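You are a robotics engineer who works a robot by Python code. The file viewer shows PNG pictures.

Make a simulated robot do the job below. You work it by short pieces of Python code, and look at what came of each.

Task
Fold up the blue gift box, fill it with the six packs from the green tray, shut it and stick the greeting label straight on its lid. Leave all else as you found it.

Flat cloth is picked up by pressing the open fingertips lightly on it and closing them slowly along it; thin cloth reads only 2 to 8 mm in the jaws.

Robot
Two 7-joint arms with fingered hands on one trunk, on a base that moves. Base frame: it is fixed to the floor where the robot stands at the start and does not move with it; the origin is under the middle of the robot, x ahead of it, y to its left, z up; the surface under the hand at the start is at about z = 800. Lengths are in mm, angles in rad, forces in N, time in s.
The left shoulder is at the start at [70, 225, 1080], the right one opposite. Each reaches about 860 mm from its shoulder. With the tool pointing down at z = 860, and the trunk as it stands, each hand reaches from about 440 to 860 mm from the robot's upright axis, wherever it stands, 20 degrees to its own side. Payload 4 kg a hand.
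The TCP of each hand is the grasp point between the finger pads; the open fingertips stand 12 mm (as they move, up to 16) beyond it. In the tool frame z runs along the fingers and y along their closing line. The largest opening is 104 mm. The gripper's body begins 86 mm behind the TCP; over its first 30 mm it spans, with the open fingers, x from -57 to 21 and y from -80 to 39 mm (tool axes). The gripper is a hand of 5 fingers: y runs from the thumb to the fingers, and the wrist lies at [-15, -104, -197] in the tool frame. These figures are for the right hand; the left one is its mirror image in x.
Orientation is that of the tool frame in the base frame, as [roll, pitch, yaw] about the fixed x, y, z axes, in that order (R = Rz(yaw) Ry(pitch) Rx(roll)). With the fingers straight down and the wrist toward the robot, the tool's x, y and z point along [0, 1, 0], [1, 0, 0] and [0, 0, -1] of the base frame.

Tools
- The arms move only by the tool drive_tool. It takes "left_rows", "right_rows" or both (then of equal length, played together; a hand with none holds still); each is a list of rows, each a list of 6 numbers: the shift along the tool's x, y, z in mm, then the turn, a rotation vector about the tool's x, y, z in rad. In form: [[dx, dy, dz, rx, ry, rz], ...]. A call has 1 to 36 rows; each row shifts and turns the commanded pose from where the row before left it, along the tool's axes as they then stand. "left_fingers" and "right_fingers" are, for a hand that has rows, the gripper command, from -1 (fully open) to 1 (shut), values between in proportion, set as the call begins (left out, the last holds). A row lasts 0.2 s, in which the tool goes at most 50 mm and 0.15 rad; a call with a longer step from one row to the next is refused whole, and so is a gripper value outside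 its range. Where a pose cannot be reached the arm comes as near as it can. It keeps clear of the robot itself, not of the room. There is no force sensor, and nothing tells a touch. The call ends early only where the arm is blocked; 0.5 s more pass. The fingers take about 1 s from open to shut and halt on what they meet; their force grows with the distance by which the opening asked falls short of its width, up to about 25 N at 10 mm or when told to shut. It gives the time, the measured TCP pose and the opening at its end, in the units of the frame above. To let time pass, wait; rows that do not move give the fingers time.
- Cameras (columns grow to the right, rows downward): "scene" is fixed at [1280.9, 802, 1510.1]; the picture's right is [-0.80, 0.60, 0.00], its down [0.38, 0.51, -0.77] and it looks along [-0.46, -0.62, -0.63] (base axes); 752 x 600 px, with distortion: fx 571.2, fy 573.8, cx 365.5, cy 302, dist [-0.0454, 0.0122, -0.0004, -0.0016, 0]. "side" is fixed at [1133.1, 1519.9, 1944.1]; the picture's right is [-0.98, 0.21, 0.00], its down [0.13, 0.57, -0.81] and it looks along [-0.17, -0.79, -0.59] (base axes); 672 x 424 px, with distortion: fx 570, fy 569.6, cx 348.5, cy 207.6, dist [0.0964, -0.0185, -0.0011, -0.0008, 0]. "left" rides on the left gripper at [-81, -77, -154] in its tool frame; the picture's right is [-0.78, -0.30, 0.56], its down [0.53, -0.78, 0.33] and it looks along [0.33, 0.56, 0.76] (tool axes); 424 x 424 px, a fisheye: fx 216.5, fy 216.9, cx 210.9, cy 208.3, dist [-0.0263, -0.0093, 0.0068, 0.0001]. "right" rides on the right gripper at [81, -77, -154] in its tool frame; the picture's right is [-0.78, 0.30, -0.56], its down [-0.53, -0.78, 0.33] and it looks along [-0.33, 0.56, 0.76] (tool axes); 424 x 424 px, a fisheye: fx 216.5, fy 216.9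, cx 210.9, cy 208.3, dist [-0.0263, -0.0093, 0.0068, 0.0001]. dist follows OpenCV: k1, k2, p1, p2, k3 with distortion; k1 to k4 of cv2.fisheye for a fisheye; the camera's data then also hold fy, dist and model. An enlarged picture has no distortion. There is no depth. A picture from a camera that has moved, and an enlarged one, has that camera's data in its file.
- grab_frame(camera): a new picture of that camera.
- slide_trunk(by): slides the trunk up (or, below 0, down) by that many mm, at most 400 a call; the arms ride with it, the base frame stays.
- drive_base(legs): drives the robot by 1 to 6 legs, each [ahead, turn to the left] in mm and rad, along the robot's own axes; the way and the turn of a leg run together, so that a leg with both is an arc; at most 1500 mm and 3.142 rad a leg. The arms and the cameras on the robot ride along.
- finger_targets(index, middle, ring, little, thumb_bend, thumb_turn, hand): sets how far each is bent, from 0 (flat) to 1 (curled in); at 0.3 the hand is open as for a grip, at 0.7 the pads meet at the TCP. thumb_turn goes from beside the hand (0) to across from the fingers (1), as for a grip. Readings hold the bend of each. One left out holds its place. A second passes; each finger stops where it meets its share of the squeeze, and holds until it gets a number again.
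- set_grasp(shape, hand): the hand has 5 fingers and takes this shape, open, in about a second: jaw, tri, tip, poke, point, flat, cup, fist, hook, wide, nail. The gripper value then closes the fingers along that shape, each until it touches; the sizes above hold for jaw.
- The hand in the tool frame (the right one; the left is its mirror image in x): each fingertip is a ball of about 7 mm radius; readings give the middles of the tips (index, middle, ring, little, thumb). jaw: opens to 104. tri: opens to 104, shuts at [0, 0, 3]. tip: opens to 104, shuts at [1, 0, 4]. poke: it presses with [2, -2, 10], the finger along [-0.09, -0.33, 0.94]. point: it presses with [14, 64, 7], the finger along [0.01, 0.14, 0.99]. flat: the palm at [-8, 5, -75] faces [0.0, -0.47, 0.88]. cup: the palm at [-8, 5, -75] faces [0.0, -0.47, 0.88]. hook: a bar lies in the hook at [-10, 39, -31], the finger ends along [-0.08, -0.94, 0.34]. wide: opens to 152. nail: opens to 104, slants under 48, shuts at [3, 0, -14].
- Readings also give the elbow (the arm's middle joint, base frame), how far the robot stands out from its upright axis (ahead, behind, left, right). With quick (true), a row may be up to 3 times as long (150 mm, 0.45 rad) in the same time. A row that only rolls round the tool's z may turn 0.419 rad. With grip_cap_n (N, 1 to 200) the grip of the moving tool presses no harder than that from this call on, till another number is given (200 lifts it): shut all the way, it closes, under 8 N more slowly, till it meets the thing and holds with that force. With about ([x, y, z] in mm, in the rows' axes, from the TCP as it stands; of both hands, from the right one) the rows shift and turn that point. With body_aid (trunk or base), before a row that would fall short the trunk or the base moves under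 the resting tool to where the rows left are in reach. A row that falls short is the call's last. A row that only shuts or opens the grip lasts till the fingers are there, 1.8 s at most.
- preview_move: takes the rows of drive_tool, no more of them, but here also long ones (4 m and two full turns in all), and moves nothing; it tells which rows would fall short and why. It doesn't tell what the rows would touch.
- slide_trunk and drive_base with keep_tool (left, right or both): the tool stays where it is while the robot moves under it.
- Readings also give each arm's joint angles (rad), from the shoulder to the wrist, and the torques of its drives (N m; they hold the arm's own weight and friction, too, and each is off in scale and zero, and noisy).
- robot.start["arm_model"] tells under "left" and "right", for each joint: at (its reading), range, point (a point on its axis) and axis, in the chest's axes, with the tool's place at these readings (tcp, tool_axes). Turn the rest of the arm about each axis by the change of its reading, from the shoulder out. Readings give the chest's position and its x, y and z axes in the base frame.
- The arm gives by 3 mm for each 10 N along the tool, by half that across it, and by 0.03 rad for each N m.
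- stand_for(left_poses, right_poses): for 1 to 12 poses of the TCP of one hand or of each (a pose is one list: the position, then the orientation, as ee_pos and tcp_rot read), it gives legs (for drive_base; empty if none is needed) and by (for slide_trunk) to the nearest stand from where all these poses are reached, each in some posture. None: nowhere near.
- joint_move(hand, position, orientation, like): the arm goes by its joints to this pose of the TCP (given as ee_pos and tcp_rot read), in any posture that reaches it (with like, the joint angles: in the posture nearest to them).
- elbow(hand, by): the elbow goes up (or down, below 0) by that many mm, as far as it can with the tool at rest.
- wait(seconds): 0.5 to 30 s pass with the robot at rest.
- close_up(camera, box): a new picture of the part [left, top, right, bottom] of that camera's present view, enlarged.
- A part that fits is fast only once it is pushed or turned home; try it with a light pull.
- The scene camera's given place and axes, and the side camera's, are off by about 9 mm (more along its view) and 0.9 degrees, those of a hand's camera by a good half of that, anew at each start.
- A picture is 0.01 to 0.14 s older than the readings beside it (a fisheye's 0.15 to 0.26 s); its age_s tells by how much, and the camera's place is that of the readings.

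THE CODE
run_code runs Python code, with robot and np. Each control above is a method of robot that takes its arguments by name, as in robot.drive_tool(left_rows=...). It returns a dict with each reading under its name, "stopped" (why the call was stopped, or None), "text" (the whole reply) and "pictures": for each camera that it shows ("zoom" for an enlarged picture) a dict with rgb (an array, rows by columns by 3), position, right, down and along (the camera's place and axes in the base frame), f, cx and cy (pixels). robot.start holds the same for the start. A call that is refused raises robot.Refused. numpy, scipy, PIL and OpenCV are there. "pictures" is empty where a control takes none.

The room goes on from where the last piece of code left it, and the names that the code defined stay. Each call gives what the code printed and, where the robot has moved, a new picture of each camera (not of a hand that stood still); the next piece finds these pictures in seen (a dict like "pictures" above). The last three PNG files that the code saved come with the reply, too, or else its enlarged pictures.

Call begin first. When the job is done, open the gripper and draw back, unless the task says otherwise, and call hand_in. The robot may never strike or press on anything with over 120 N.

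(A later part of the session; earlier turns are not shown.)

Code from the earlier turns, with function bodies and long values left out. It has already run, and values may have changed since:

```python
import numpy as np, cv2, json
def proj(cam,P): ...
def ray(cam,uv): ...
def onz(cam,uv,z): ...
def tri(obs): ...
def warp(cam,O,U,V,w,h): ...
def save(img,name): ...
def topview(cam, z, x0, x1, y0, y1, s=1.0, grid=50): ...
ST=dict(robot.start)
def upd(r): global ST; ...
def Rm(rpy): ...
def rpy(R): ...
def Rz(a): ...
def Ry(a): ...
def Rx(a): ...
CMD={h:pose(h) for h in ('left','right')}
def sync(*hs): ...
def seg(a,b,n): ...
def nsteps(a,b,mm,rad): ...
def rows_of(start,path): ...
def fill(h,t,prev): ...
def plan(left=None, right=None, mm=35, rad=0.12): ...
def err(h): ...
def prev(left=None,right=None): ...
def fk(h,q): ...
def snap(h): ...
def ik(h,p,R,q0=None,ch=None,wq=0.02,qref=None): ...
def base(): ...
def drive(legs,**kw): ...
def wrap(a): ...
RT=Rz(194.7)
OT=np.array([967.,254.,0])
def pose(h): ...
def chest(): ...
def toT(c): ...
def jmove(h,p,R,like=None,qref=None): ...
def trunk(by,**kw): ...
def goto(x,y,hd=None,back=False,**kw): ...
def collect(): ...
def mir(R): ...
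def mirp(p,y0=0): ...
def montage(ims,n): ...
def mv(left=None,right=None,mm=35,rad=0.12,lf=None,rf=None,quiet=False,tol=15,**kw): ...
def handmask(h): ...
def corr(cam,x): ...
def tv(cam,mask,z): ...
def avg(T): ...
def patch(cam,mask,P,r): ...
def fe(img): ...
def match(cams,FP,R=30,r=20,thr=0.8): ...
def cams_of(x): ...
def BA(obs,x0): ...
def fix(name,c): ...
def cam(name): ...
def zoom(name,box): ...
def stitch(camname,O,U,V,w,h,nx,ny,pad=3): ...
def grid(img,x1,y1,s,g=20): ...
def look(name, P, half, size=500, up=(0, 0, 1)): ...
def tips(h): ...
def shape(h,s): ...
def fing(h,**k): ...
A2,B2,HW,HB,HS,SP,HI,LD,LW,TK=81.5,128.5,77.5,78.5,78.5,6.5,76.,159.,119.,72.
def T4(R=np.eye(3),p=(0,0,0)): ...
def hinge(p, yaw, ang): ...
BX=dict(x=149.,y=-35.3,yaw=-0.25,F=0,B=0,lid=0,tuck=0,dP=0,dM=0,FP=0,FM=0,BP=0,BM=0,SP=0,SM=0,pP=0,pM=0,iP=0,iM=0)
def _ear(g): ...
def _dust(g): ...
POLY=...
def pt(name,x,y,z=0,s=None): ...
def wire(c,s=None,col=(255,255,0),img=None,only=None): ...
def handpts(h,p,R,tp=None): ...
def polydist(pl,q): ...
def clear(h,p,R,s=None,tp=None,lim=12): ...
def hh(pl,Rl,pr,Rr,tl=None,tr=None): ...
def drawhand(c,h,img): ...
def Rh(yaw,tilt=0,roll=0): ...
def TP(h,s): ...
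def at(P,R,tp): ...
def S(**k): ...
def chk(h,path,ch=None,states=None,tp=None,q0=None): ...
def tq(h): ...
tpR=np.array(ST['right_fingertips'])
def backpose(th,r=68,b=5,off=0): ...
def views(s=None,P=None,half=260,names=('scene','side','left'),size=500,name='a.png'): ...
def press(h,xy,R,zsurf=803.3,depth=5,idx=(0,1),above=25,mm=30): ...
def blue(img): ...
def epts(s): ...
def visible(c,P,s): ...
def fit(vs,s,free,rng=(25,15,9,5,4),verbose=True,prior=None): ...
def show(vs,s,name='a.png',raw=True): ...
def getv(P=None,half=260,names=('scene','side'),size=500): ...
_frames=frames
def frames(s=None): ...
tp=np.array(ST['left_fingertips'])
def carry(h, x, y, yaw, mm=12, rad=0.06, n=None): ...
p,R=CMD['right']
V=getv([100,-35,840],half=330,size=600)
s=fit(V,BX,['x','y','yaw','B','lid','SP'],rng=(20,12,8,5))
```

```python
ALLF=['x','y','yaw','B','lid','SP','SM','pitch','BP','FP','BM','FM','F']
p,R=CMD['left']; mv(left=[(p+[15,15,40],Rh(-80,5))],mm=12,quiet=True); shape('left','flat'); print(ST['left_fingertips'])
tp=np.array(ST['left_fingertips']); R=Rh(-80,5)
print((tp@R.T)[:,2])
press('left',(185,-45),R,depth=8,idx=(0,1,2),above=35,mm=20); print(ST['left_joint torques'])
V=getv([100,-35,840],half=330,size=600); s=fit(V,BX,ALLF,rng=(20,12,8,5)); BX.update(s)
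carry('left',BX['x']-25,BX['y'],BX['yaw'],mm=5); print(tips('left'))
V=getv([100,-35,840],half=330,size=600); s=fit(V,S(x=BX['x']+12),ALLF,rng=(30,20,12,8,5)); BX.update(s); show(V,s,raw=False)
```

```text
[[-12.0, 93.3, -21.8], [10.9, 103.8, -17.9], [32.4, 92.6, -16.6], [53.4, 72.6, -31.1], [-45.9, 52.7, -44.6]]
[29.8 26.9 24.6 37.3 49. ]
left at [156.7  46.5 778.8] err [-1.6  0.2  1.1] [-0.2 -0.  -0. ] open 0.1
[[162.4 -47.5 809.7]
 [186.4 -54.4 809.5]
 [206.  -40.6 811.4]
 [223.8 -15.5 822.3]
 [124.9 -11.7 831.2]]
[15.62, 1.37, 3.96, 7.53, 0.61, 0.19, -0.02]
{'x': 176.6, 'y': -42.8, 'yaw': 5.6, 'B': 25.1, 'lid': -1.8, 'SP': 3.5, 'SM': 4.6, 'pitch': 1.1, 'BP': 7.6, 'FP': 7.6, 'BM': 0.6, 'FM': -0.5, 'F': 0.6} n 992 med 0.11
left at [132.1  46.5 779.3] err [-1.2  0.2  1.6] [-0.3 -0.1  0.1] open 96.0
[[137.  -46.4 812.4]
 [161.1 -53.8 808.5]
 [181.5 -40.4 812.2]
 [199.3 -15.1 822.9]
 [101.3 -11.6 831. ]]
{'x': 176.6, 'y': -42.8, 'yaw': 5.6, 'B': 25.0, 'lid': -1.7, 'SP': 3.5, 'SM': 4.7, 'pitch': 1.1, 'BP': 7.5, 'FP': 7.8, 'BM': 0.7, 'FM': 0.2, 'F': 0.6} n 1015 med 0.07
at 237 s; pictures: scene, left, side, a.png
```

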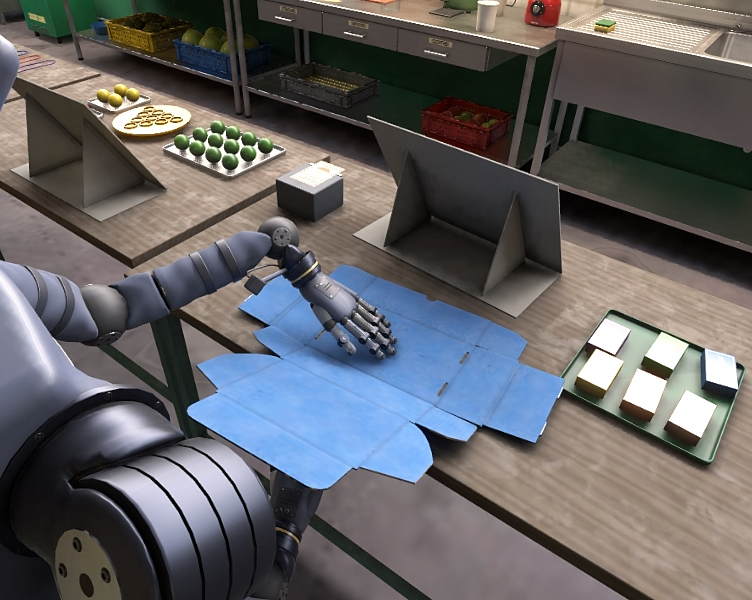

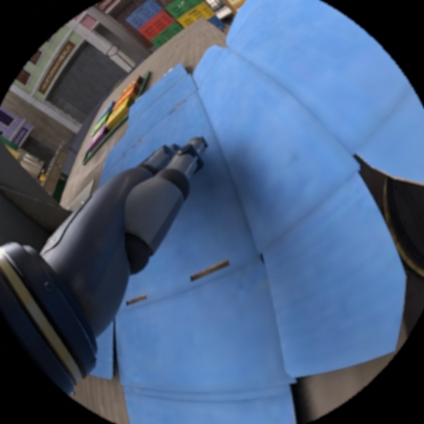

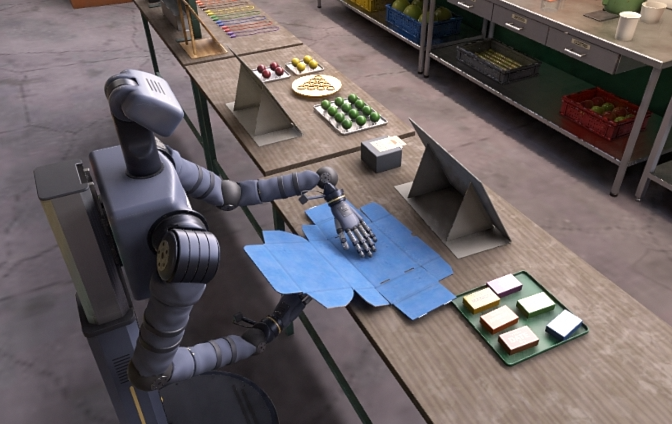

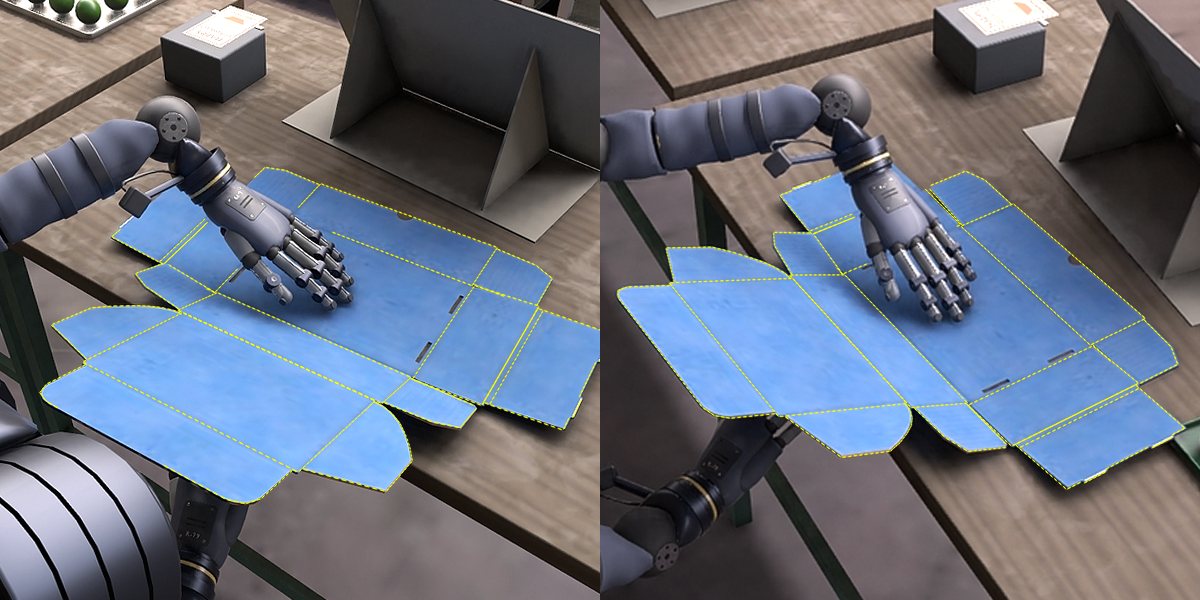

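```python
def Rzy(z,y):
    z=np.array(z,float);z/=np.linalg.norm(z);y=np.array(y,float);y-=z*(y@z);y/=np.linalg.norm(y);return np.stack([np.cross(y,z),y,z],1)
def jawtips(h,w):
    t=np.clip((w-5)/99,0,1); return TP(h,'beak')*(1-t)+TP(h,'jaw')*t
def g_of(w): return float(np.clip(1-2*w/104,-1,1))
T=frames()['dM']; Rg=Rzy(T[:3,:3]@[-1,-0.35,0],T[:3,2]); Pg=pt('dM',42,-100)
print(Pg,Rg*10)
p,R=CMD['right']
W=[(p+[-20,-150,-10],R),(p+[-30,-330,-10],R),(Pg-Rg[:,2]*90,Rg)]
path=plan(right=W,mm=100,rad=0.4)['right']; chk('right',path,q0=np.array(ST['right_joint angles']))
chk('right',[(Pg-Rg[:,2]*d,Rg) for d in (90,40,0)],tp=jawtips('right',50)); prev(right=W+[(Pg,Rg)])
```

```text
[ -52.2 -227.2  871.6] [[-8.4  3.8 -4. ]
 [-4.1  0.4  9.1]
 [ 3.6  9.3  1.2]]
0 p [ -55. -110.  694.] q [-0.5, -0.35, 0.25, 1.62, 2.0, -0.87, -2.36] e 0 0 elb [-505. -138.  885.] {}
1 p [ -65. -185.  689.] q [-0.42, -0.35, 0.52, 1.61, 1.89, -1.08, -2.2] e 0 0 elb [-487. -143.  876.] {}
2 p [ -70. -275.  689.] q [-0.32, -0.25, 0.75, 1.54, 1.85, -1.25, -2.06] e 0 0 elb [-461. -177.  857.] {}
3 p [ -75. -365.  689.] q [-0.24, -0.08, 0.89, 1.39, 1.88, -1.37, -1.98] e 0 0 elb [-439. -236.  844.] {}
4 p [ -63. -354.  723.] q [-0.17, 0.08, 0.8, 1.3, 1.92, -1.55, -1.75] e 0 0 elb [-415. -288.  843.] {}
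5 p [ -51. -343.  758.] q [-0.04, 0.21, 0.71, 1.14, 1.98, -1.75, -1.57] e 0 0 elb [-371. -329.  848.] {}
6 p [ -40. -331.  792.] q [0.13, 0.31, 0.58, 0.92, 2.05, -1.96, -1.43] e 0 0 elb [-315. -357.  862.] {'table': 'palm:9'}
7 p [ -28. -320.  826.] q [0.31, 0.62, -0.36, 0.7, 2.81, -1.96, -1.54] e 4 1 elb [-272. -431.  914.] {'table': 'palm:-17'}
8 p [ -16. -309.  860.] q [0.31, 0.55, -0.27, 0.86, 2.81, -1.96, -1.24] e 33 6 elb [-267. -414.  904.] {'table': 'wrist:-112'}
0 p [ -16. -309.  860.] q [0.31, 0.55, -0.27, 0.86, 2.81, -1.96, -1.24] e 33 6 elb [-267. -414.  904.] {'table': 'wrist:-112'}
1 p [ -36. -264.  867.] q [0.29, 0.51, -0.32, 0.91, 2.81, -1.96, -1.29] e 13 2 elb [-270. -402.  895.] {'table': 'wrist:-106'}
2 p [ -52. -227.  872.] q [0.25, 0.43, -0.24, 0.96, 2.72, -1.96, -1.28] e 0 0 elb [-279. -378.  880.] {'table': 'wrist:-33'}
right hand would fall short: row 9, 10, 11 (row 9: joint 6 at its end (1 is at the shoulder); short by 4.0 mm and 0.035 rad; another posture of the arm reaches the last pose; with body_aid the robot looks for a place from which the rows are in reach)
right fingertips at the last pose, as now bent (base frame): [[918.0, 499.0, 963.0], [902.0, 479.0, 964.0], [890.0, 469.0, 946.0], [874.0, 468.0, 918.0], [938.0, 539.0, 934.0]]
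at 237 s; pictures: scene, side
```

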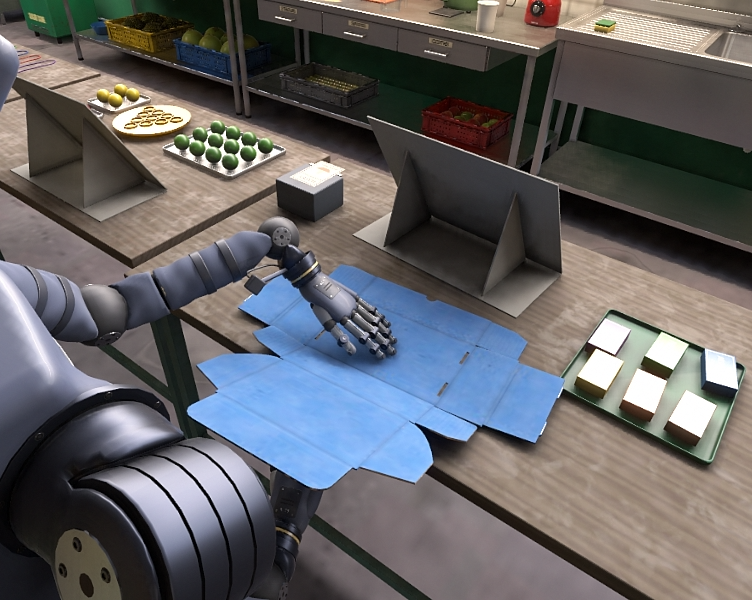

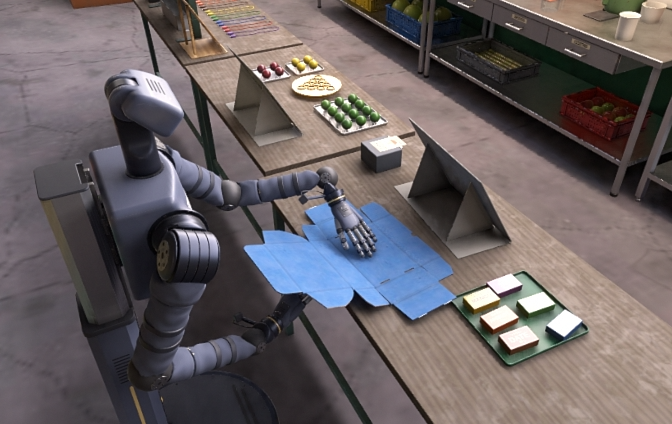

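```python
for k in (0.4,0.8,1.3):
    Rg=Rzy(T[:3,:3]@[-1,k,0],T[:3,2]); Pg=pt('dM',38,-108); print(k)
    chk('right',[(Pg-Rg[:,2]*d,Rg) for d in (70,0)],tp=jawtips('right',50),q0=np.array(ST['right_joint angles']))
```

```text
0.4
0 p [ -78. -291.  884.] q [-0.07, 0.05, 0.75, 1.55, 2.12, -1.8, -1.08] e 0 0 elb [-380. -278.  839.] {}
1 p [ -60. -224.  875.] q [-0.11, -0.02, 0.59, 1.61, 2.07, -1.68, -1.18] e 0 0 elb [-392. -250.  838.] {}
0.8
0 p [ -95. -282.  891.] q [-0.22, -0.09, 0.83, 1.83, 2.05, -1.63, -1.18] e 0 0 elb [-432. -231.  843.] {}
1 p [ -60. -224.  875.] q [-0.23, -0.13, 0.64, 1.82, 1.98, -1.49, -1.3] e 0 0 elb [-434. -214.  845.] {}
1.3
0 p [-107. -271.  896.] q [-0.34, -0.24, 0.86, 2.02, 1.99, -1.49, -1.3] e 0 0 elb [-469. -183.  858.] {}
1 p [ -60. -224.  875.] q [-0.33, -0.25, 0.65, 1.97, 1.92, -1.33, -1.42] e 0 0 elb [-463. -178.  857.] {}
at 237 s; pictures: none, as the robot has not moved
```

```python
Rg=Rzy(T[:3,:3]@[-1,0.8,0],T[:3,2]); Pg=pt('dM',38,-108)
p,R=CMD['right']
mv(right=[(p+[-20,-150,-10],R),(p+[-45,-340,0],R)])
shape('right','jaw')
W=[(Pg-Rg[:,2]*100+[0,-50,-30],Rg),(Pg-Rg[:,2]*80,Rg)]
chk('right',plan(right=W,mm=70,rad=0.4)['right'],q0=np.array(ST['right_joint angles']))
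```

```text
right at [ -88.9 -373.6  698.6] err [ 0.7  1.6 -0.4] [ 0.1 -0.1  0.1] open 0.0
0 p [ -96. -369.  755.] q [-0.25, -0.02, 0.94, 1.5, 1.93, -1.54, -1.69] e 0 0 elb [-444. -255.  845.] {}
1 p [-103. -363.  812.] q [-0.21, 0.02, 0.96, 1.55, 2.0, -1.68, -1.44] e 0 0 elb [-430. -269.  843.] {}
2 p [-110. -357.  868.] q [-0.14, 0.04, 0.98, 1.59, 2.09, -1.8, -1.18] e 0 0 elb [-408. -277.  840.] {}
3 p [-105. -324.  881.] q [-0.18, -0.03, 0.93, 1.72, 2.08, -1.73, -1.17] e 0 0 elb [-419. -254.  840.] {}
4 p [-100. -291.  893.] q [-0.21, -0.09, 0.86, 1.83, 2.06, -1.65, -1.16] e 0 0 elb [-431. -234.  842.] {}
at 242 s; pictures: scene, right, side
```

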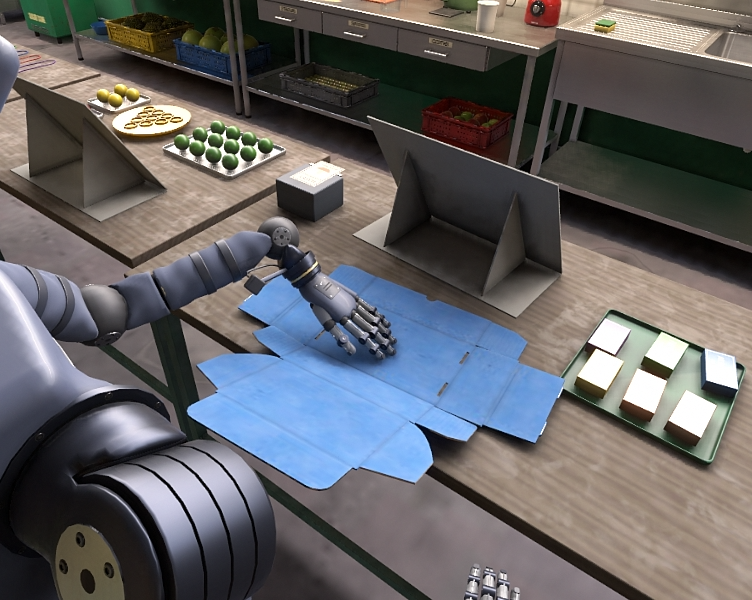

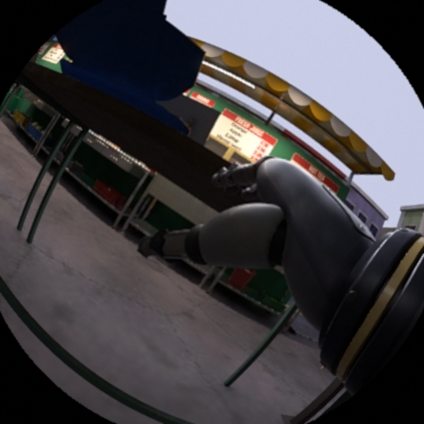

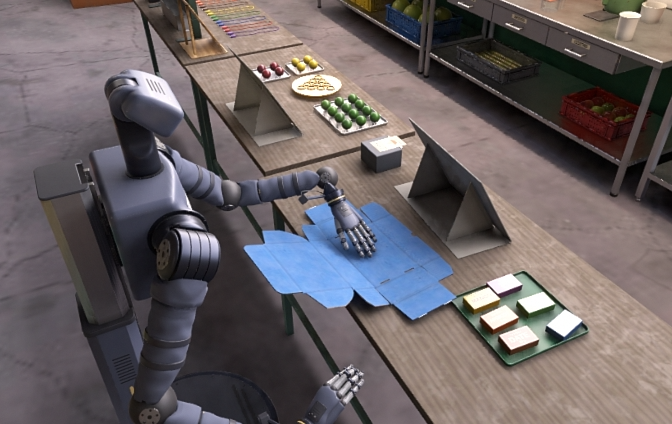

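```python
mv(right=W,rf=g_of(60)); mv(right=[(Pg,Rg)],mm=20)
mv(right=[(None,None)],rf=1,grip_cap_n=15); print(ST['right_fingertips'])
p,R=CMD['left']; mv(left=[(p+[15,0,35],R)],mm=15)
carry('right',140,-15,0,mm=8)
V=getv([80,-35,840],half=330,size=600); s=fit(V,S(),ALLF+['dM'],rng=(30,20,12,8,5)); BX.update(s); show(V,s,raw=False)
```

```text
right at [ -99.5 -288.5  894.3] err [0.4 2.1 0.8] [-0.3 -0.1  0.1] open 60.4
right at [ -60.3 -221.6  874.5] err [-0.3  2.3 -0.1] [-0.2 -0.1  0.1] open 60.4
right at [ -58.4 -224.   874.3] err [ 1.6 -0.1 -0.3] [-0.2 -0.1  0.1] open 1.0
[[8.2, 2.0, 4.0], [-10.9, 3.5, 2.1], [-27.5, 2.0, 1.0], [-43.1, 42.0, -12.0], [0.6, -11.1, 2.4]]
left at [147.7  47.3 811.4] err [-0.6  0.9 -1.3] [-0.   0.1 -0.1] open 96.0
right at [-112.9 -170.7  874. ] err [ 0.4  1.3 -0.6] [-0.3 -0.   0.2] open 1.3
{'x': 154.4, 'y': -40.3, 'yaw': -5.6, 'B': 24.1, 'lid': -1.1, 'SP': 4.3, 'SM': 0.8, 'pitch': 1.2, 'BP': -34.2, 'FP': 7.6, 'BM': 0.4, 'FM': -0.8, 'F': 0.1, 'dM': -0.3} n 990 med 0.21
at 252 s; pictures: scene, right, left, side, a.png
```

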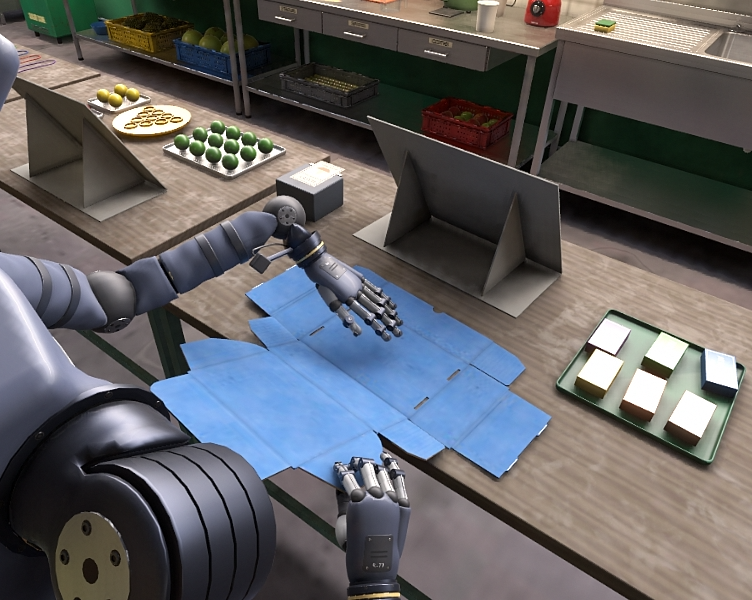

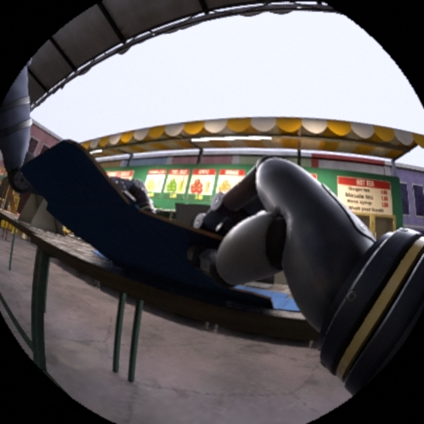

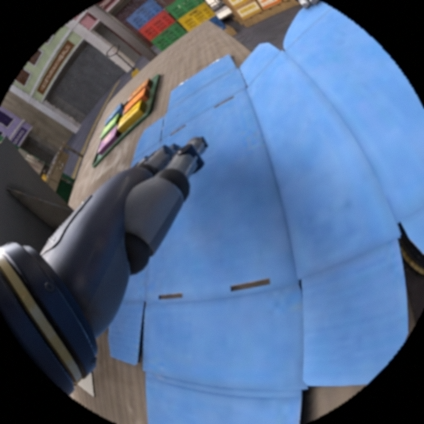

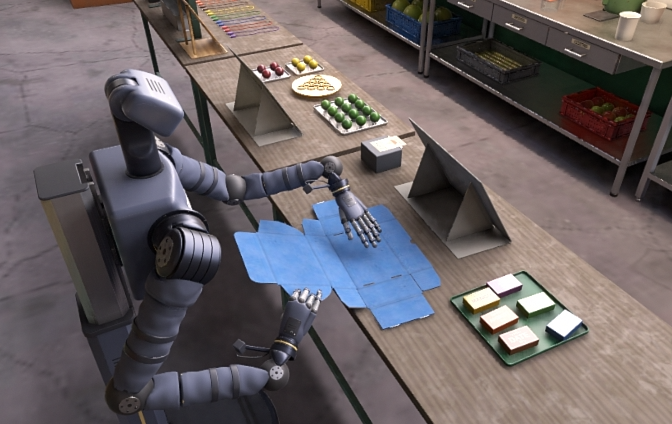

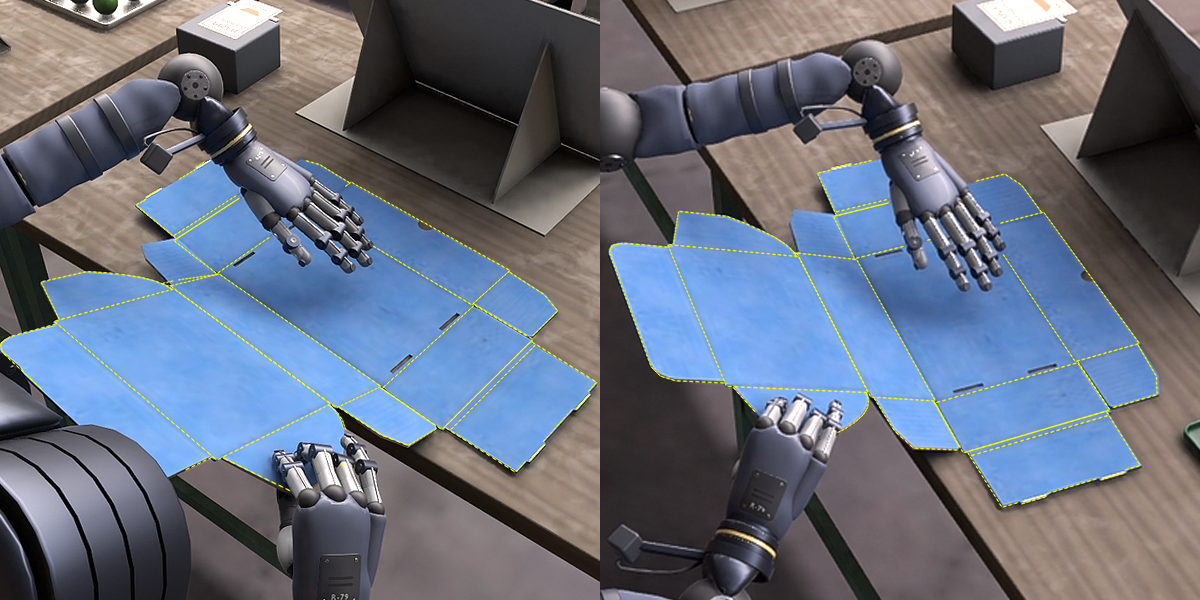

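```python
BX['BP']=7.5; BX['dM']=0
p,R=CMD['left']; mv(left=[(p+[10,60,60],R)],quiet=True); shape('left','jaw')
def bp(a,b,z=0): return pt('base',a,b,z,S(pitch=0,roll=0))
Rl=Rh(-90+BX['yaw'],-2,7)
for a,b in ((35,95),(50,100),(60,105)):
    P,_=at(bp(a,b,8.5),Rl,TP('left','jaw')[:2].mean(0))
    print(a,b,P,round(ik('left',P,Rl)[1]),[{k:v for k,v in clear('left',P,Rl,S(B=t),lim=20).items() if k in('B','BP','lid','dP','tuck')} for t in (100,110,120,130)])
def backpose(th,r=66,b=85,off=0):
    R=Rh(30+BX['yaw'],np.interp(th,[0,40,90,130],[57,52,38,25]))
    n=frames(S(B=th,pitch=0))['B'][:3,2]; d=(tpR@R.T)@n; k=d.argmax()
    return at(pt('B',r,-b,-8.5-off,S(B=th,pitch=0)),R,tpR[1:3].mean(0))[0]-n*(d[k]-d[1:3].mean()),R
ths=[22,45,70,90,110,125]
chk('right',[backpose(t) for t in ths],None,[S(B=t) for t in ths],tpR,q0=np.array(ST['right_joint angles']))
```

```text
35 95 [201.6 109.1 814.8] 0 [{}, {'dP': 'wrist:18'}, {'dP': 'wrist:-7'}, {'lid': 'palm:2', 'dP': 'palm:-18'}]
50 100 [217.  112.6 814.8] 0 [{}, {}, {'dP': 'wrist:5'}, {'lid': 'palm:15', 'dP': 'palm:-12'}]
60 105 [227.4 116.6 814.8] 0 [{}, {}, {'dP': 'wrist:15'}, {'dP': 'palm:-3'}]
0 p [-30.  61. 723.] q [-0.46, -0.35, -0.26, 1.55, 2.31, -0.43, -2.79] e 0 0 elb [-494. -129.  884.] {'B': 'f1:-1', 'lid': 'f1:3', 'dP': 'f0:12', 'table': 'f3:-1'}
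1 p [-24.  57. 751.] q [-0.49, -0.35, -0.3, 1.71, 1.95, -0.27, -2.44] e 0 0 elb [-502. -128.  888.] {'B': 'f1:-1', 'lid': 'f1:4'}
2 p [-12.  51. 776.] q [-0.4, -0.2, -0.47, 1.86, -0.1, -0.17, -0.25] e 0 0 elb [-483. -173.  866.] {'B': 'f2:-1', 'lid': 'f1:5'}
3 p [  2.  45. 789.] q [-0.28, -0.09, -0.56, 1.93, -0.4, -0.43, 0.18] e 0 0 elb [-446. -205.  849.] {'B': 'f2:-1', 'lid': 'f1:6'}
4 p [ 18.  39. 797.] q [0.03, 0.16, -0.82, 1.96, -0.46, -0.79, 0.62] e 0 0 elb [-349. -283.  841.] {'B': 'f2:-1', 'lid': 'f2:6'}
5 p [ 29.  35. 797.] q [0.17, 0.21, -0.88, 1.95, -0.34, -0.94, 0.65] e 0 0 elb [-306. -298.  849.] {'B': 'f2:-1', 'lid': 'f2:5'}
at 254 s; pictures: scene, left, side
```

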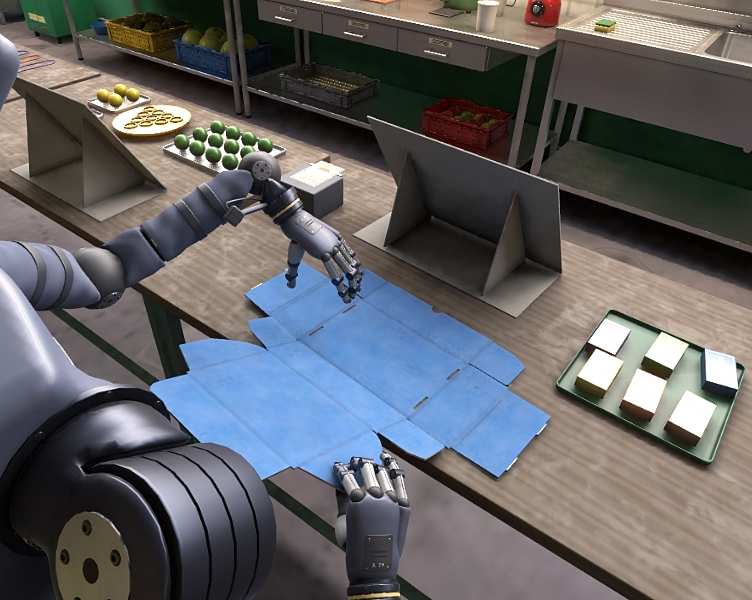

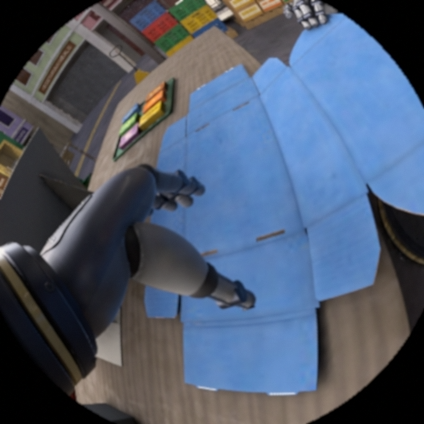

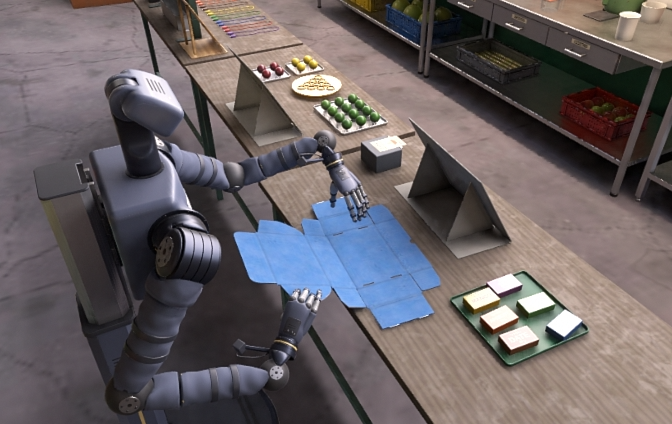

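```python
press('left',bp(52,98)[:2],Rl,depth=8)
mv(right=[(None,None)],rf=g_of(60),grip_cap_n=200); p,R=CMD['right']; mv(right=[(p-R[:,2]*90,R)])
trunk(-80,keep_tool='both'); print(err('left'),err('right'),chest()[0],ST['left_joint angles'])
def backpose(th,r=66,b=85,off=0,yaw=32):
    R=Rh(yaw+BX['yaw'],np.interp(th,[0,25,45,90,130],[57,45,40,32,22]))
    n=frames(S(B=th,pitch=0))['B'][:3,2]; d=(tpR@R.T)@n; k=d.argmax()
    return at(pt('B',r,-b,-8.5-off,S(B=th,pitch=0)),R,tpR[1:3].mean(0))[0]-n*(d[k]-d[1:3].mean()),R
chk('right',[backpose(t) for t in ths],None,[S(B=t) for t in ths],tpR)
p,R=backpose(24,off=12); chk('right',[(p+[-30,-380,-10],R),(p+[-30,-200,-10],R),(p,R)],tp=tpR); print(ST['right_joint angles'],pose('right')[0])
```

```text
left at [218.5 112.9 813.4] err [-0.6  0.   6.3] [-1.1 -0.2 -0.2] open 95.4
[[207.5  54.4 809. ]
 [223.6  52.6 811.3]
 [240.   51.2 816.5]
 [253.1  53.4 835.7]
 [224.5 172.2 812.1]]
right at [-112.7 -170.5  874.5] err [ 0.6  1.5 -0.1] [-0.2 -0.1  0.4] open 59.6
right at [-163.4 -241.7  896.2] err [2.  0.6 0.4] [-0.4 -0.1  0.2] open 59.6
(array([-0.2,  1.6,  6.3]), array([-1.4, -0.4, -0.1])) (array([3.7, 0.9, 0.5]), array([-0.3, -0.1,  0.4])) [-446.4  -21.9 1088. ] [1.096, 0.229, -0.536, 0.838, 1.206, -1.59, -1.417]
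0 p [-41.  54. 730.] q [-0.48, -0.15, -0.53, 1.99, -0.1, -0.18, -0.26] e 0 0 elb [-509. -187.  792.] {'B': 'f1:-1', 'lid': 'f1:2', 'dP': 'f0:11', 'table': 'f3:1'}
1 p [-38.  48. 762.] q [-0.27, 0.04, -0.73, 2.13, -0.54, -0.59, 0.38] e 0 0 elb [-449. -248.  766.] {'B': 'f2:-1', 'lid': 'f1:4'}
2 p [-22.  43. 785.] q [0.03, 0.2, -0.91, 2.19, -0.49, -0.93, 0.61] e 0 0 elb [-351. -298.  763.] {'B': 'f2:-1', 'lid': 'f1:6'}
3 p [ -5.  39. 797.] q [0.19, 0.23, -0.94, 2.19, -0.36, -1.08, 0.63] e 0 0 elb [-302. -306.  771.] {'B': 'f2:-1', 'lid': 'f2:6'}
4 p [ 13.  34. 803.] q [0.34, 0.25, -0.95, 2.17, -0.2, -1.21, 0.66] e 0 0 elb [-255. -312.  787.] {'B': 'f2:-1', 'lid': 'f2:6'}
5 p [ 26.  31. 802.] q [0.43, 0.26, -0.96, 2.13, -0.09, -1.27, 0.67] e 0 0 elb [-228. -315.  800.] {'B': 'f2:-1', 'lid': 'f2:5'}
0 p [ -77. -327.  712.] q [-0.87, 0.93, 0.06, 1.99, 0.46, 0.42, 0.22] e 0 0 elb [-509. -514.  947.] {}
1 p [ -77. -147.  712.] q [-0.64, 0.45, -0.25, 2.18, 0.35, 0.0, -0.15] e 0 0 elb [-537. -387.  837.] {}
2 p [-47.  53. 722.] q [-0.49, -0.15, -0.53, 1.98, -0.1, -0.17, -0.26] e 0 0 elb [-513. -187.  794.] {'B': 'f1:11', 'table': 'f2:-0'}
[-0.853, 0.209, 0.527, 2.288, 2.545, -1.025, -1.513] [-161.6 -241.4  896.3]
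at 264 s; pictures: scene, right, left, side
```

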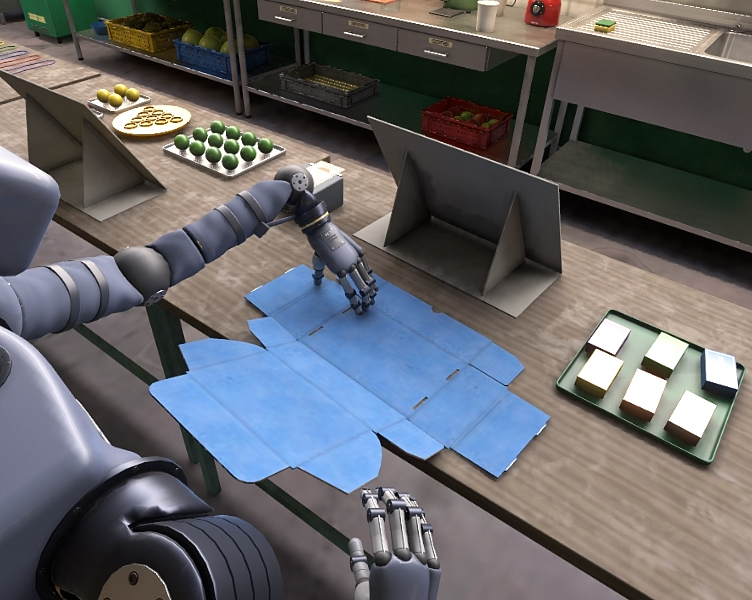

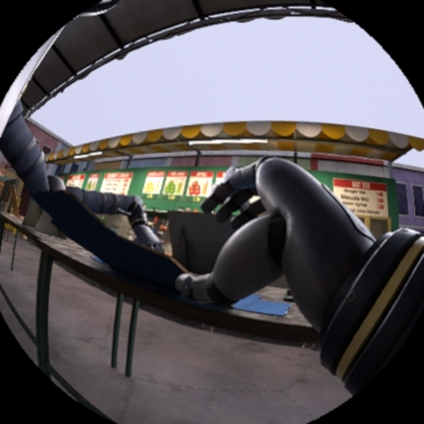

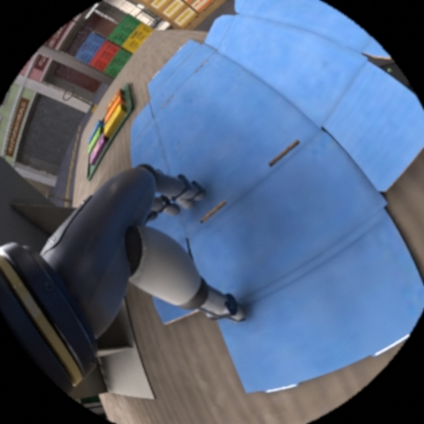

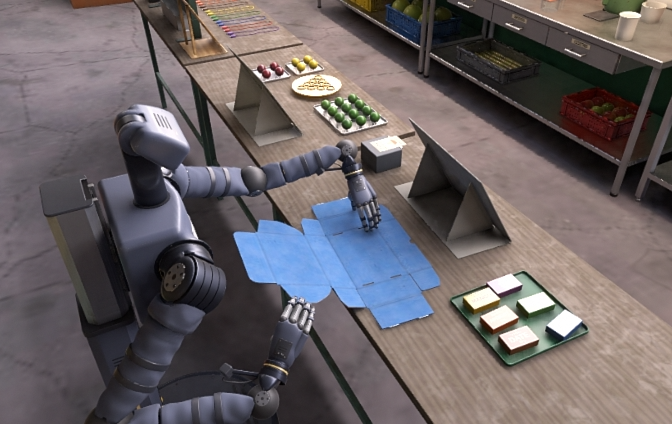

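```python
def armclear(h,s=None,q=None):
    c_,C_=chest(); pts=c_+fk(h,ST[h+'_joint angles'] if q is None else q)[2]@C_.T
    P=np.vstack([np.linspace(pts[3],pts[5],12),np.linspace(pts[1],pts[3],8)]); r=np.r_[np.linspace(55,42,12),[62]*8]; T=frames(s); o={}
    for k,pl in POLY.items():
        Q=(P-T[k][:3,3])@T[k][:3,:3]; d=(np.hypot(polydist(pl,Q[:,:2]),Q[:,2])-1.5-r).min()
        if d<30: o[k]=round(d)
    return o
print(RT.T@(np.array(ST['left_elbow'])-OT),[(t,armclear('left',S(B=t))) for t in (40,60,80,100,110,120)])
mv(right=[([-130,-480,920],Rh(0,40))]); print(ST['right_joint angles'])
shape('right','flat')
q=ik('right',[-130,-480,920],Rh(0,25)); print(np.round(q[0],2).tolist(),q[1:])
```

```text
[-79.8 272.1 954.3] [(40, {}), (60, {}), (80, {}), (100, {}), (110, {}), (120, {})]
right at [-128.7 -479.   921.3] err [1.3 1.  1.3] [ 0.1 -0.3  0. ] open 59.6
[-0.869, 0.363, 1.203, 2.417, 1.573, -0.728, -0.476]
[-0.3, 0.4, 1.26, 2.44, 1.27, -1.56, -0.28] (np.float64(0.00045842278227139365), np.float64(3.634081731337161e-05), array([-454.4, -392.3,  800.5]))
at 267 s; pictures: scene, right, side
```

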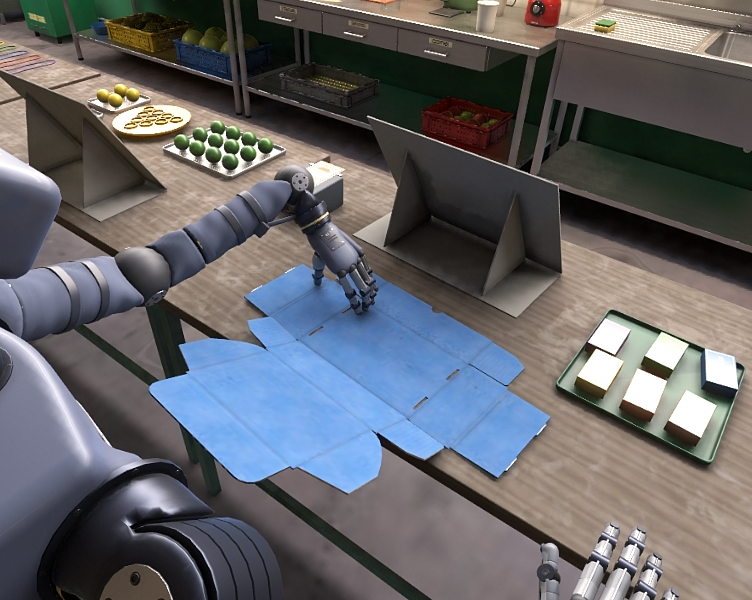

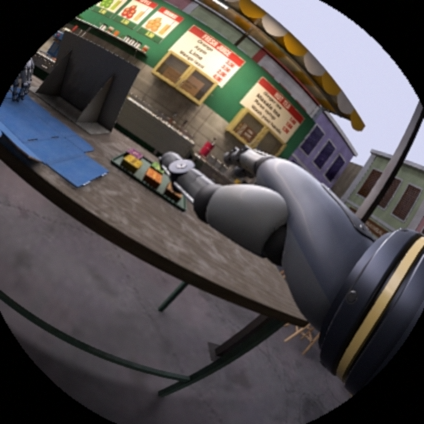

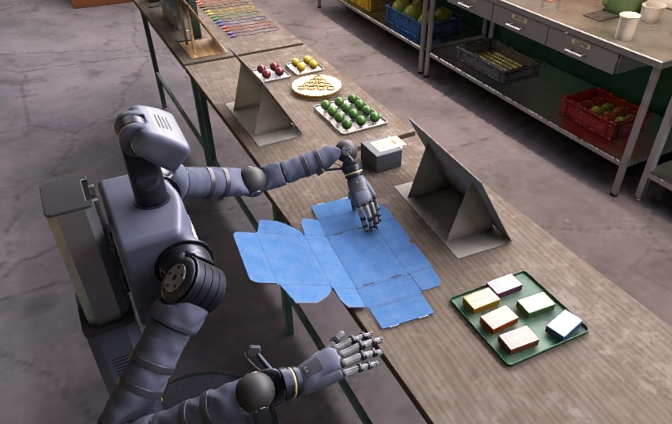

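```python
tpR=np.array(ST['right_fingertips'])
W=[at([-25,-380,820],Rh(15,39),tpR[1]),at([-30,-150,818],Rh(20,39),tpR[1]),at([-15,50,820],Rh(26,41),tpR[1])]
chk('right',plan(right=W,mm=100,rad=0.4)['right'],q0=np.array(ST['right_joint angles']))
for w in W:
    mv(right=[w]); print(ST['right_joint angles'])
```

```text
0 p [-118. -449.  860.] q [-0.49, 0.1, 1.11, 2.37, 1.47, -1.1, -0.75] e 0 0 elb [-520. -297.  794.] {}
1 p [-107. -418.  801.] q [-0.56, 0.05, 0.93, 2.27, 1.52, -0.99, -0.97] e 0 0 elb [-539. -281.  801.] {}
2 p [ -95. -388.  741.] q [-0.57, 0.04, 0.77, 2.14, 1.56, -0.94, -1.19] e 0 0 elb [-540. -274.  801.] {}
3 p [ -96. -313.  741.] q [-0.75, 0.1, 0.49, 2.27, 1.49, -0.64, -1.16] e 0 0 elb [-584. -290.  834.] {}
4 p [ -98. -238.  740.] q [-0.86, 0.49, 0.06, 2.36, 0.42, -0.13, -0.06] e 0 0 elb [-581. -404.  882.] {}
5 p [ -99. -164.  739.] q [-0.78, 0.31, -0.14, 2.39, 0.2, -0.24, -0.09] e 0 0 elb [-581. -345.  848.] {}
6 p [-89. -67. 739.] q [-0.66, 0.11, -0.39, 2.31, -0.07, -0.32, -0.09] e 0 0 elb [-562. -278.  815.] {'lid': 'f1:12'}
7 p [-80.  30. 739.] q [-0.58, -0.08, -0.58, 2.16, -0.29, -0.33, -0.08] e 0 0 elb [-539. -210.  802.] {'lid': 'f1:12'}
right at [ -89.3 -386.1  741.3] err [5.5 1.6 0. ] [-0.  -0.1  0. ] open 96.1
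[-0.721, 0.23, 0.623, 2.138, 1.684, -0.67, -1.203]
right at [ -94.9 -163.5  740.4] err [4.  0.2 1.1] [-0.1  0.   0. ] open 96.1
[-0.784, 0.096, -0.038, 2.382, 0.766, -0.365, -0.752]
right at [-77.8  31.9 740.2] err [1.8 1.5 1.3] [-0.2 -0.1  0. ] open 96.1
[-0.302, 0.232, -0.85, 2.157, -0.853, -0.586, 0.768]
at 274 s; pictures: scene, right, side
```

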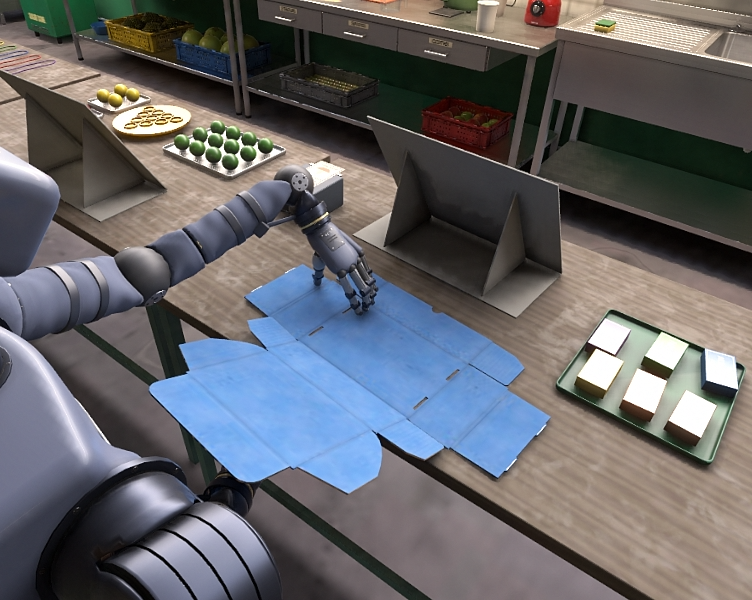

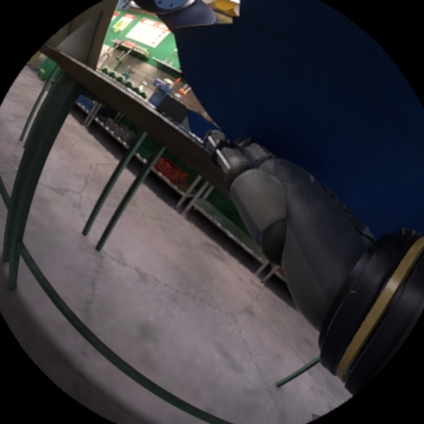

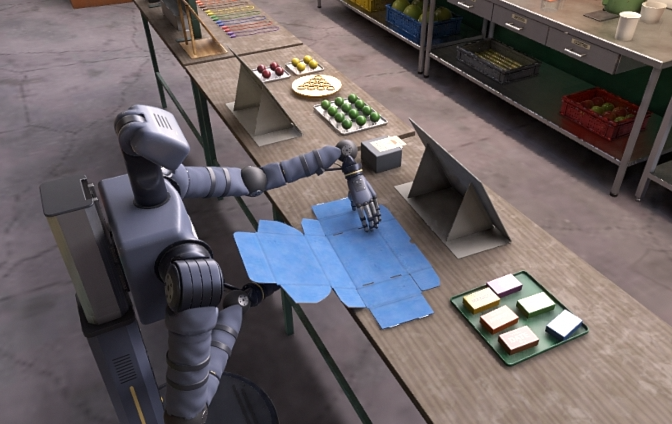

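```python
def backpose(th,r=67,b=90,off=0,yaw=32):
    R=Rh(yaw+BX['yaw'],np.interp(th,[0,25,45,90,130],[57,42,40,32,22]))
    n=frames(S(B=th,pitch=0))['B'][:3,2]; d=(tpR@R.T)@n; k=d.argmax()
    return at(pt('B',r,-b,-8.5-off,S(B=th,pitch=0)),R,tpR[1:3].mean(0))[0]-n*(d[k]-d[1:3].mean()),R
mv(right=[backpose(26,r=72,off=2)]+[backpose(t) for t in (35,45,55,65,75)],mm=10)
V=getv([100,-35,900],half=300); s=fit(V,S(B=72,pitch=0),ALLF+['roll'],rng=(30,20,12,8,5)); show(V,s,raw=False); print(tips('left'),ST['right_joint torques'])
```

```text
right at [-15.3  49.2 795.4] err [0.  1.4 0.2] [ 0.  -0.6  0.4] open 96.1
{'x': 158.6, 'y': -37.2, 'yaw': -5.4, 'B': 74.8, 'lid': 0.4, 'SP': 7.6, 'SM': 0.6, 'pitch': -2.4, 'BP': 9.2, 'FP': 15.8, 'BM': -0.2, 'FM': -1.6, 'F': 6.5, 'roll': -1.3} n 997 med 0.64
[[208.1  55.4 811.5]
 [225.3  54.1 812.3]
 [241.4  52.1 818.8]
 [253.9  54.  839.4]
 [225.2 173.1 814.6]] [6.82, -3.81, 2.08, 7.61, -0.83, 1.36, 0.07]
at 279 s; pictures: scene, right, left, side, a.png
```

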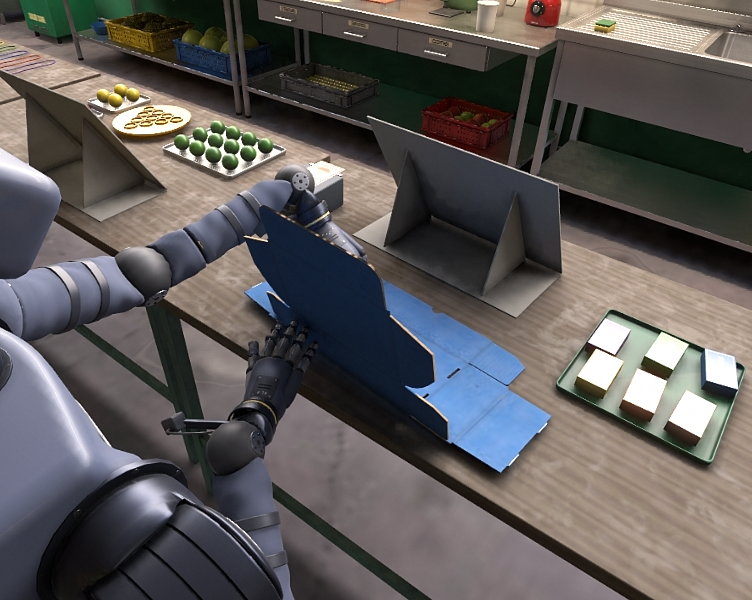

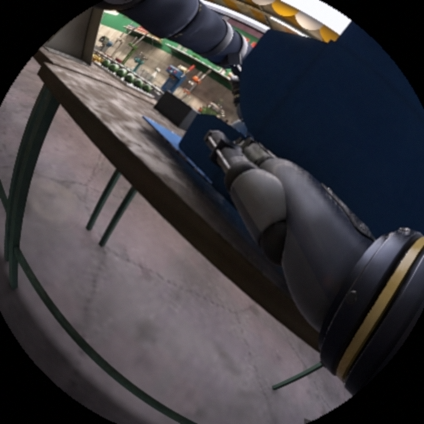

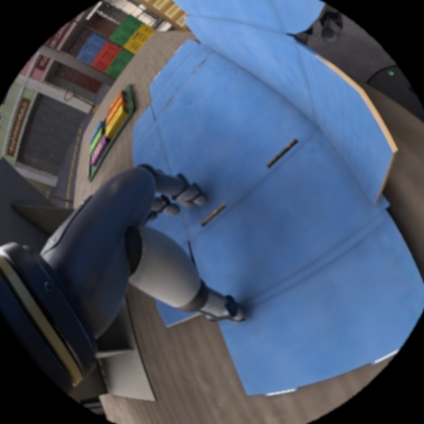

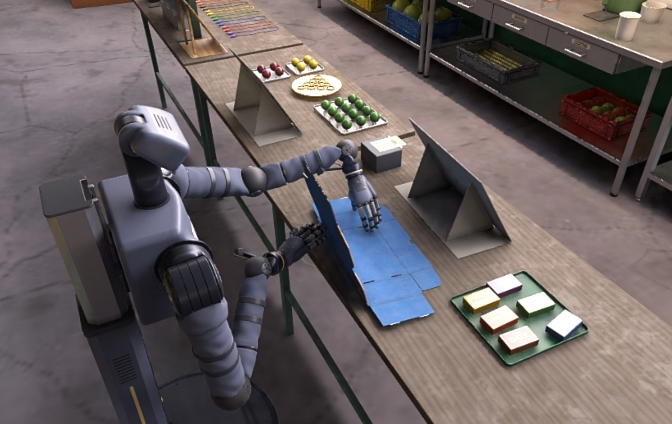

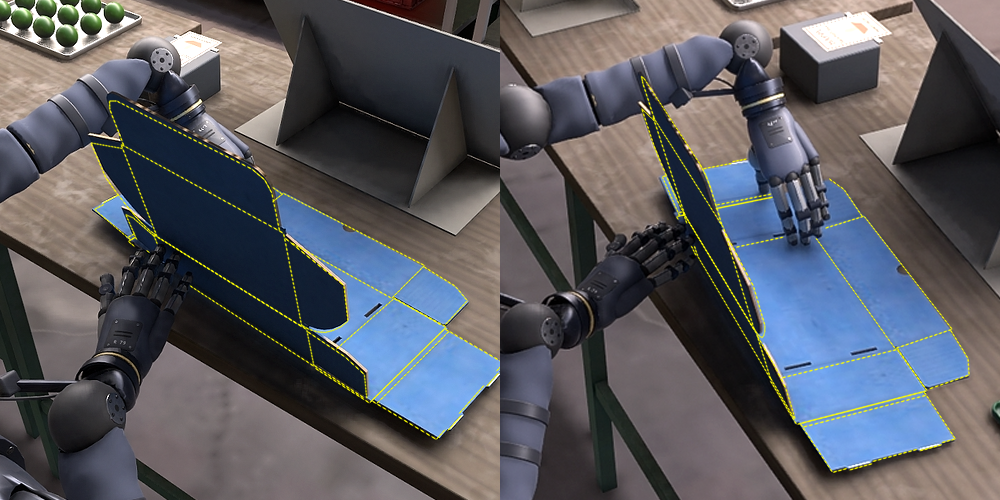

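```python
BX.update(x=158,y=-38,yaw=-5.4)
mv(right=[backpose(t,r) for t,r in ((85,66),(95,65),(105,64),(113,64),(120,64))],mm=8)
V1=getv([130,-35,900],half=300); s=fit(V1,S(B=118,pitch=0),ALLF+['roll'],rng=(30,20,12,8,5)); show(V1,s,'b.png',raw=False); print(tips('left'),ST['right_joint torques'])
robot.wait(seconds=3)
mv(right=[backpose(t,64) for t in (110,100,90,80,70,60)],mm=8)
V=getv([100,-35,900],half=300); s=fit(V,dict(s,B=80,pitch=0,roll=0),ALLF+['roll'],rng=(60,40,20,12,8,5)); show(V,s,raw=False)
```

```text
right at [ 27.7  40.5 808.6] err [0.6 0.7 2. ] [ 0.1 -0.5  0.2] open 96.1
{'x': 155.9, 'y': -38.7, 'yaw': -5.8, 'B': 119.7, 'lid': 0.8, 'SP': 2.1, 'SM': 0.2, 'pitch': 1.4, 'BP': 0.7, 'FP': 7.6, 'BM': -1.4, 'FM': -1.8, 'F': 0.7, 'roll': -0.5} n 874 med 0.1
[[208.8  60.3 808.7]
 [225.   51.4 811.8]
 [241.1  49.4 818.2]
 [253.8  51.4 838.7]
 [224.7 170.5 813.9]] [10.42, -2.51, 3.41, 5.46, -0.96, 1.11, 0.06]
right at [-23.9  52.2 778.5] err [-0.2 -0.1 -1.6] [-0.1  0.   0.1] open 96.1
{'x': 156.4, 'y': -38.5, 'yaw': -5.7, 'B': 78.3, 'lid': 3.0, 'SP': 3.9, 'SM': 0.7, 'pitch': 0.4, 'BP': 3.5, 'FP': 11.1, 'BM': 0.5, 'FM': -0.9, 'F': 2.5, 'roll': -0.4} n 985 med 0.27
at 294 s; pictures: scene, right, side, b.png, a.png
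```

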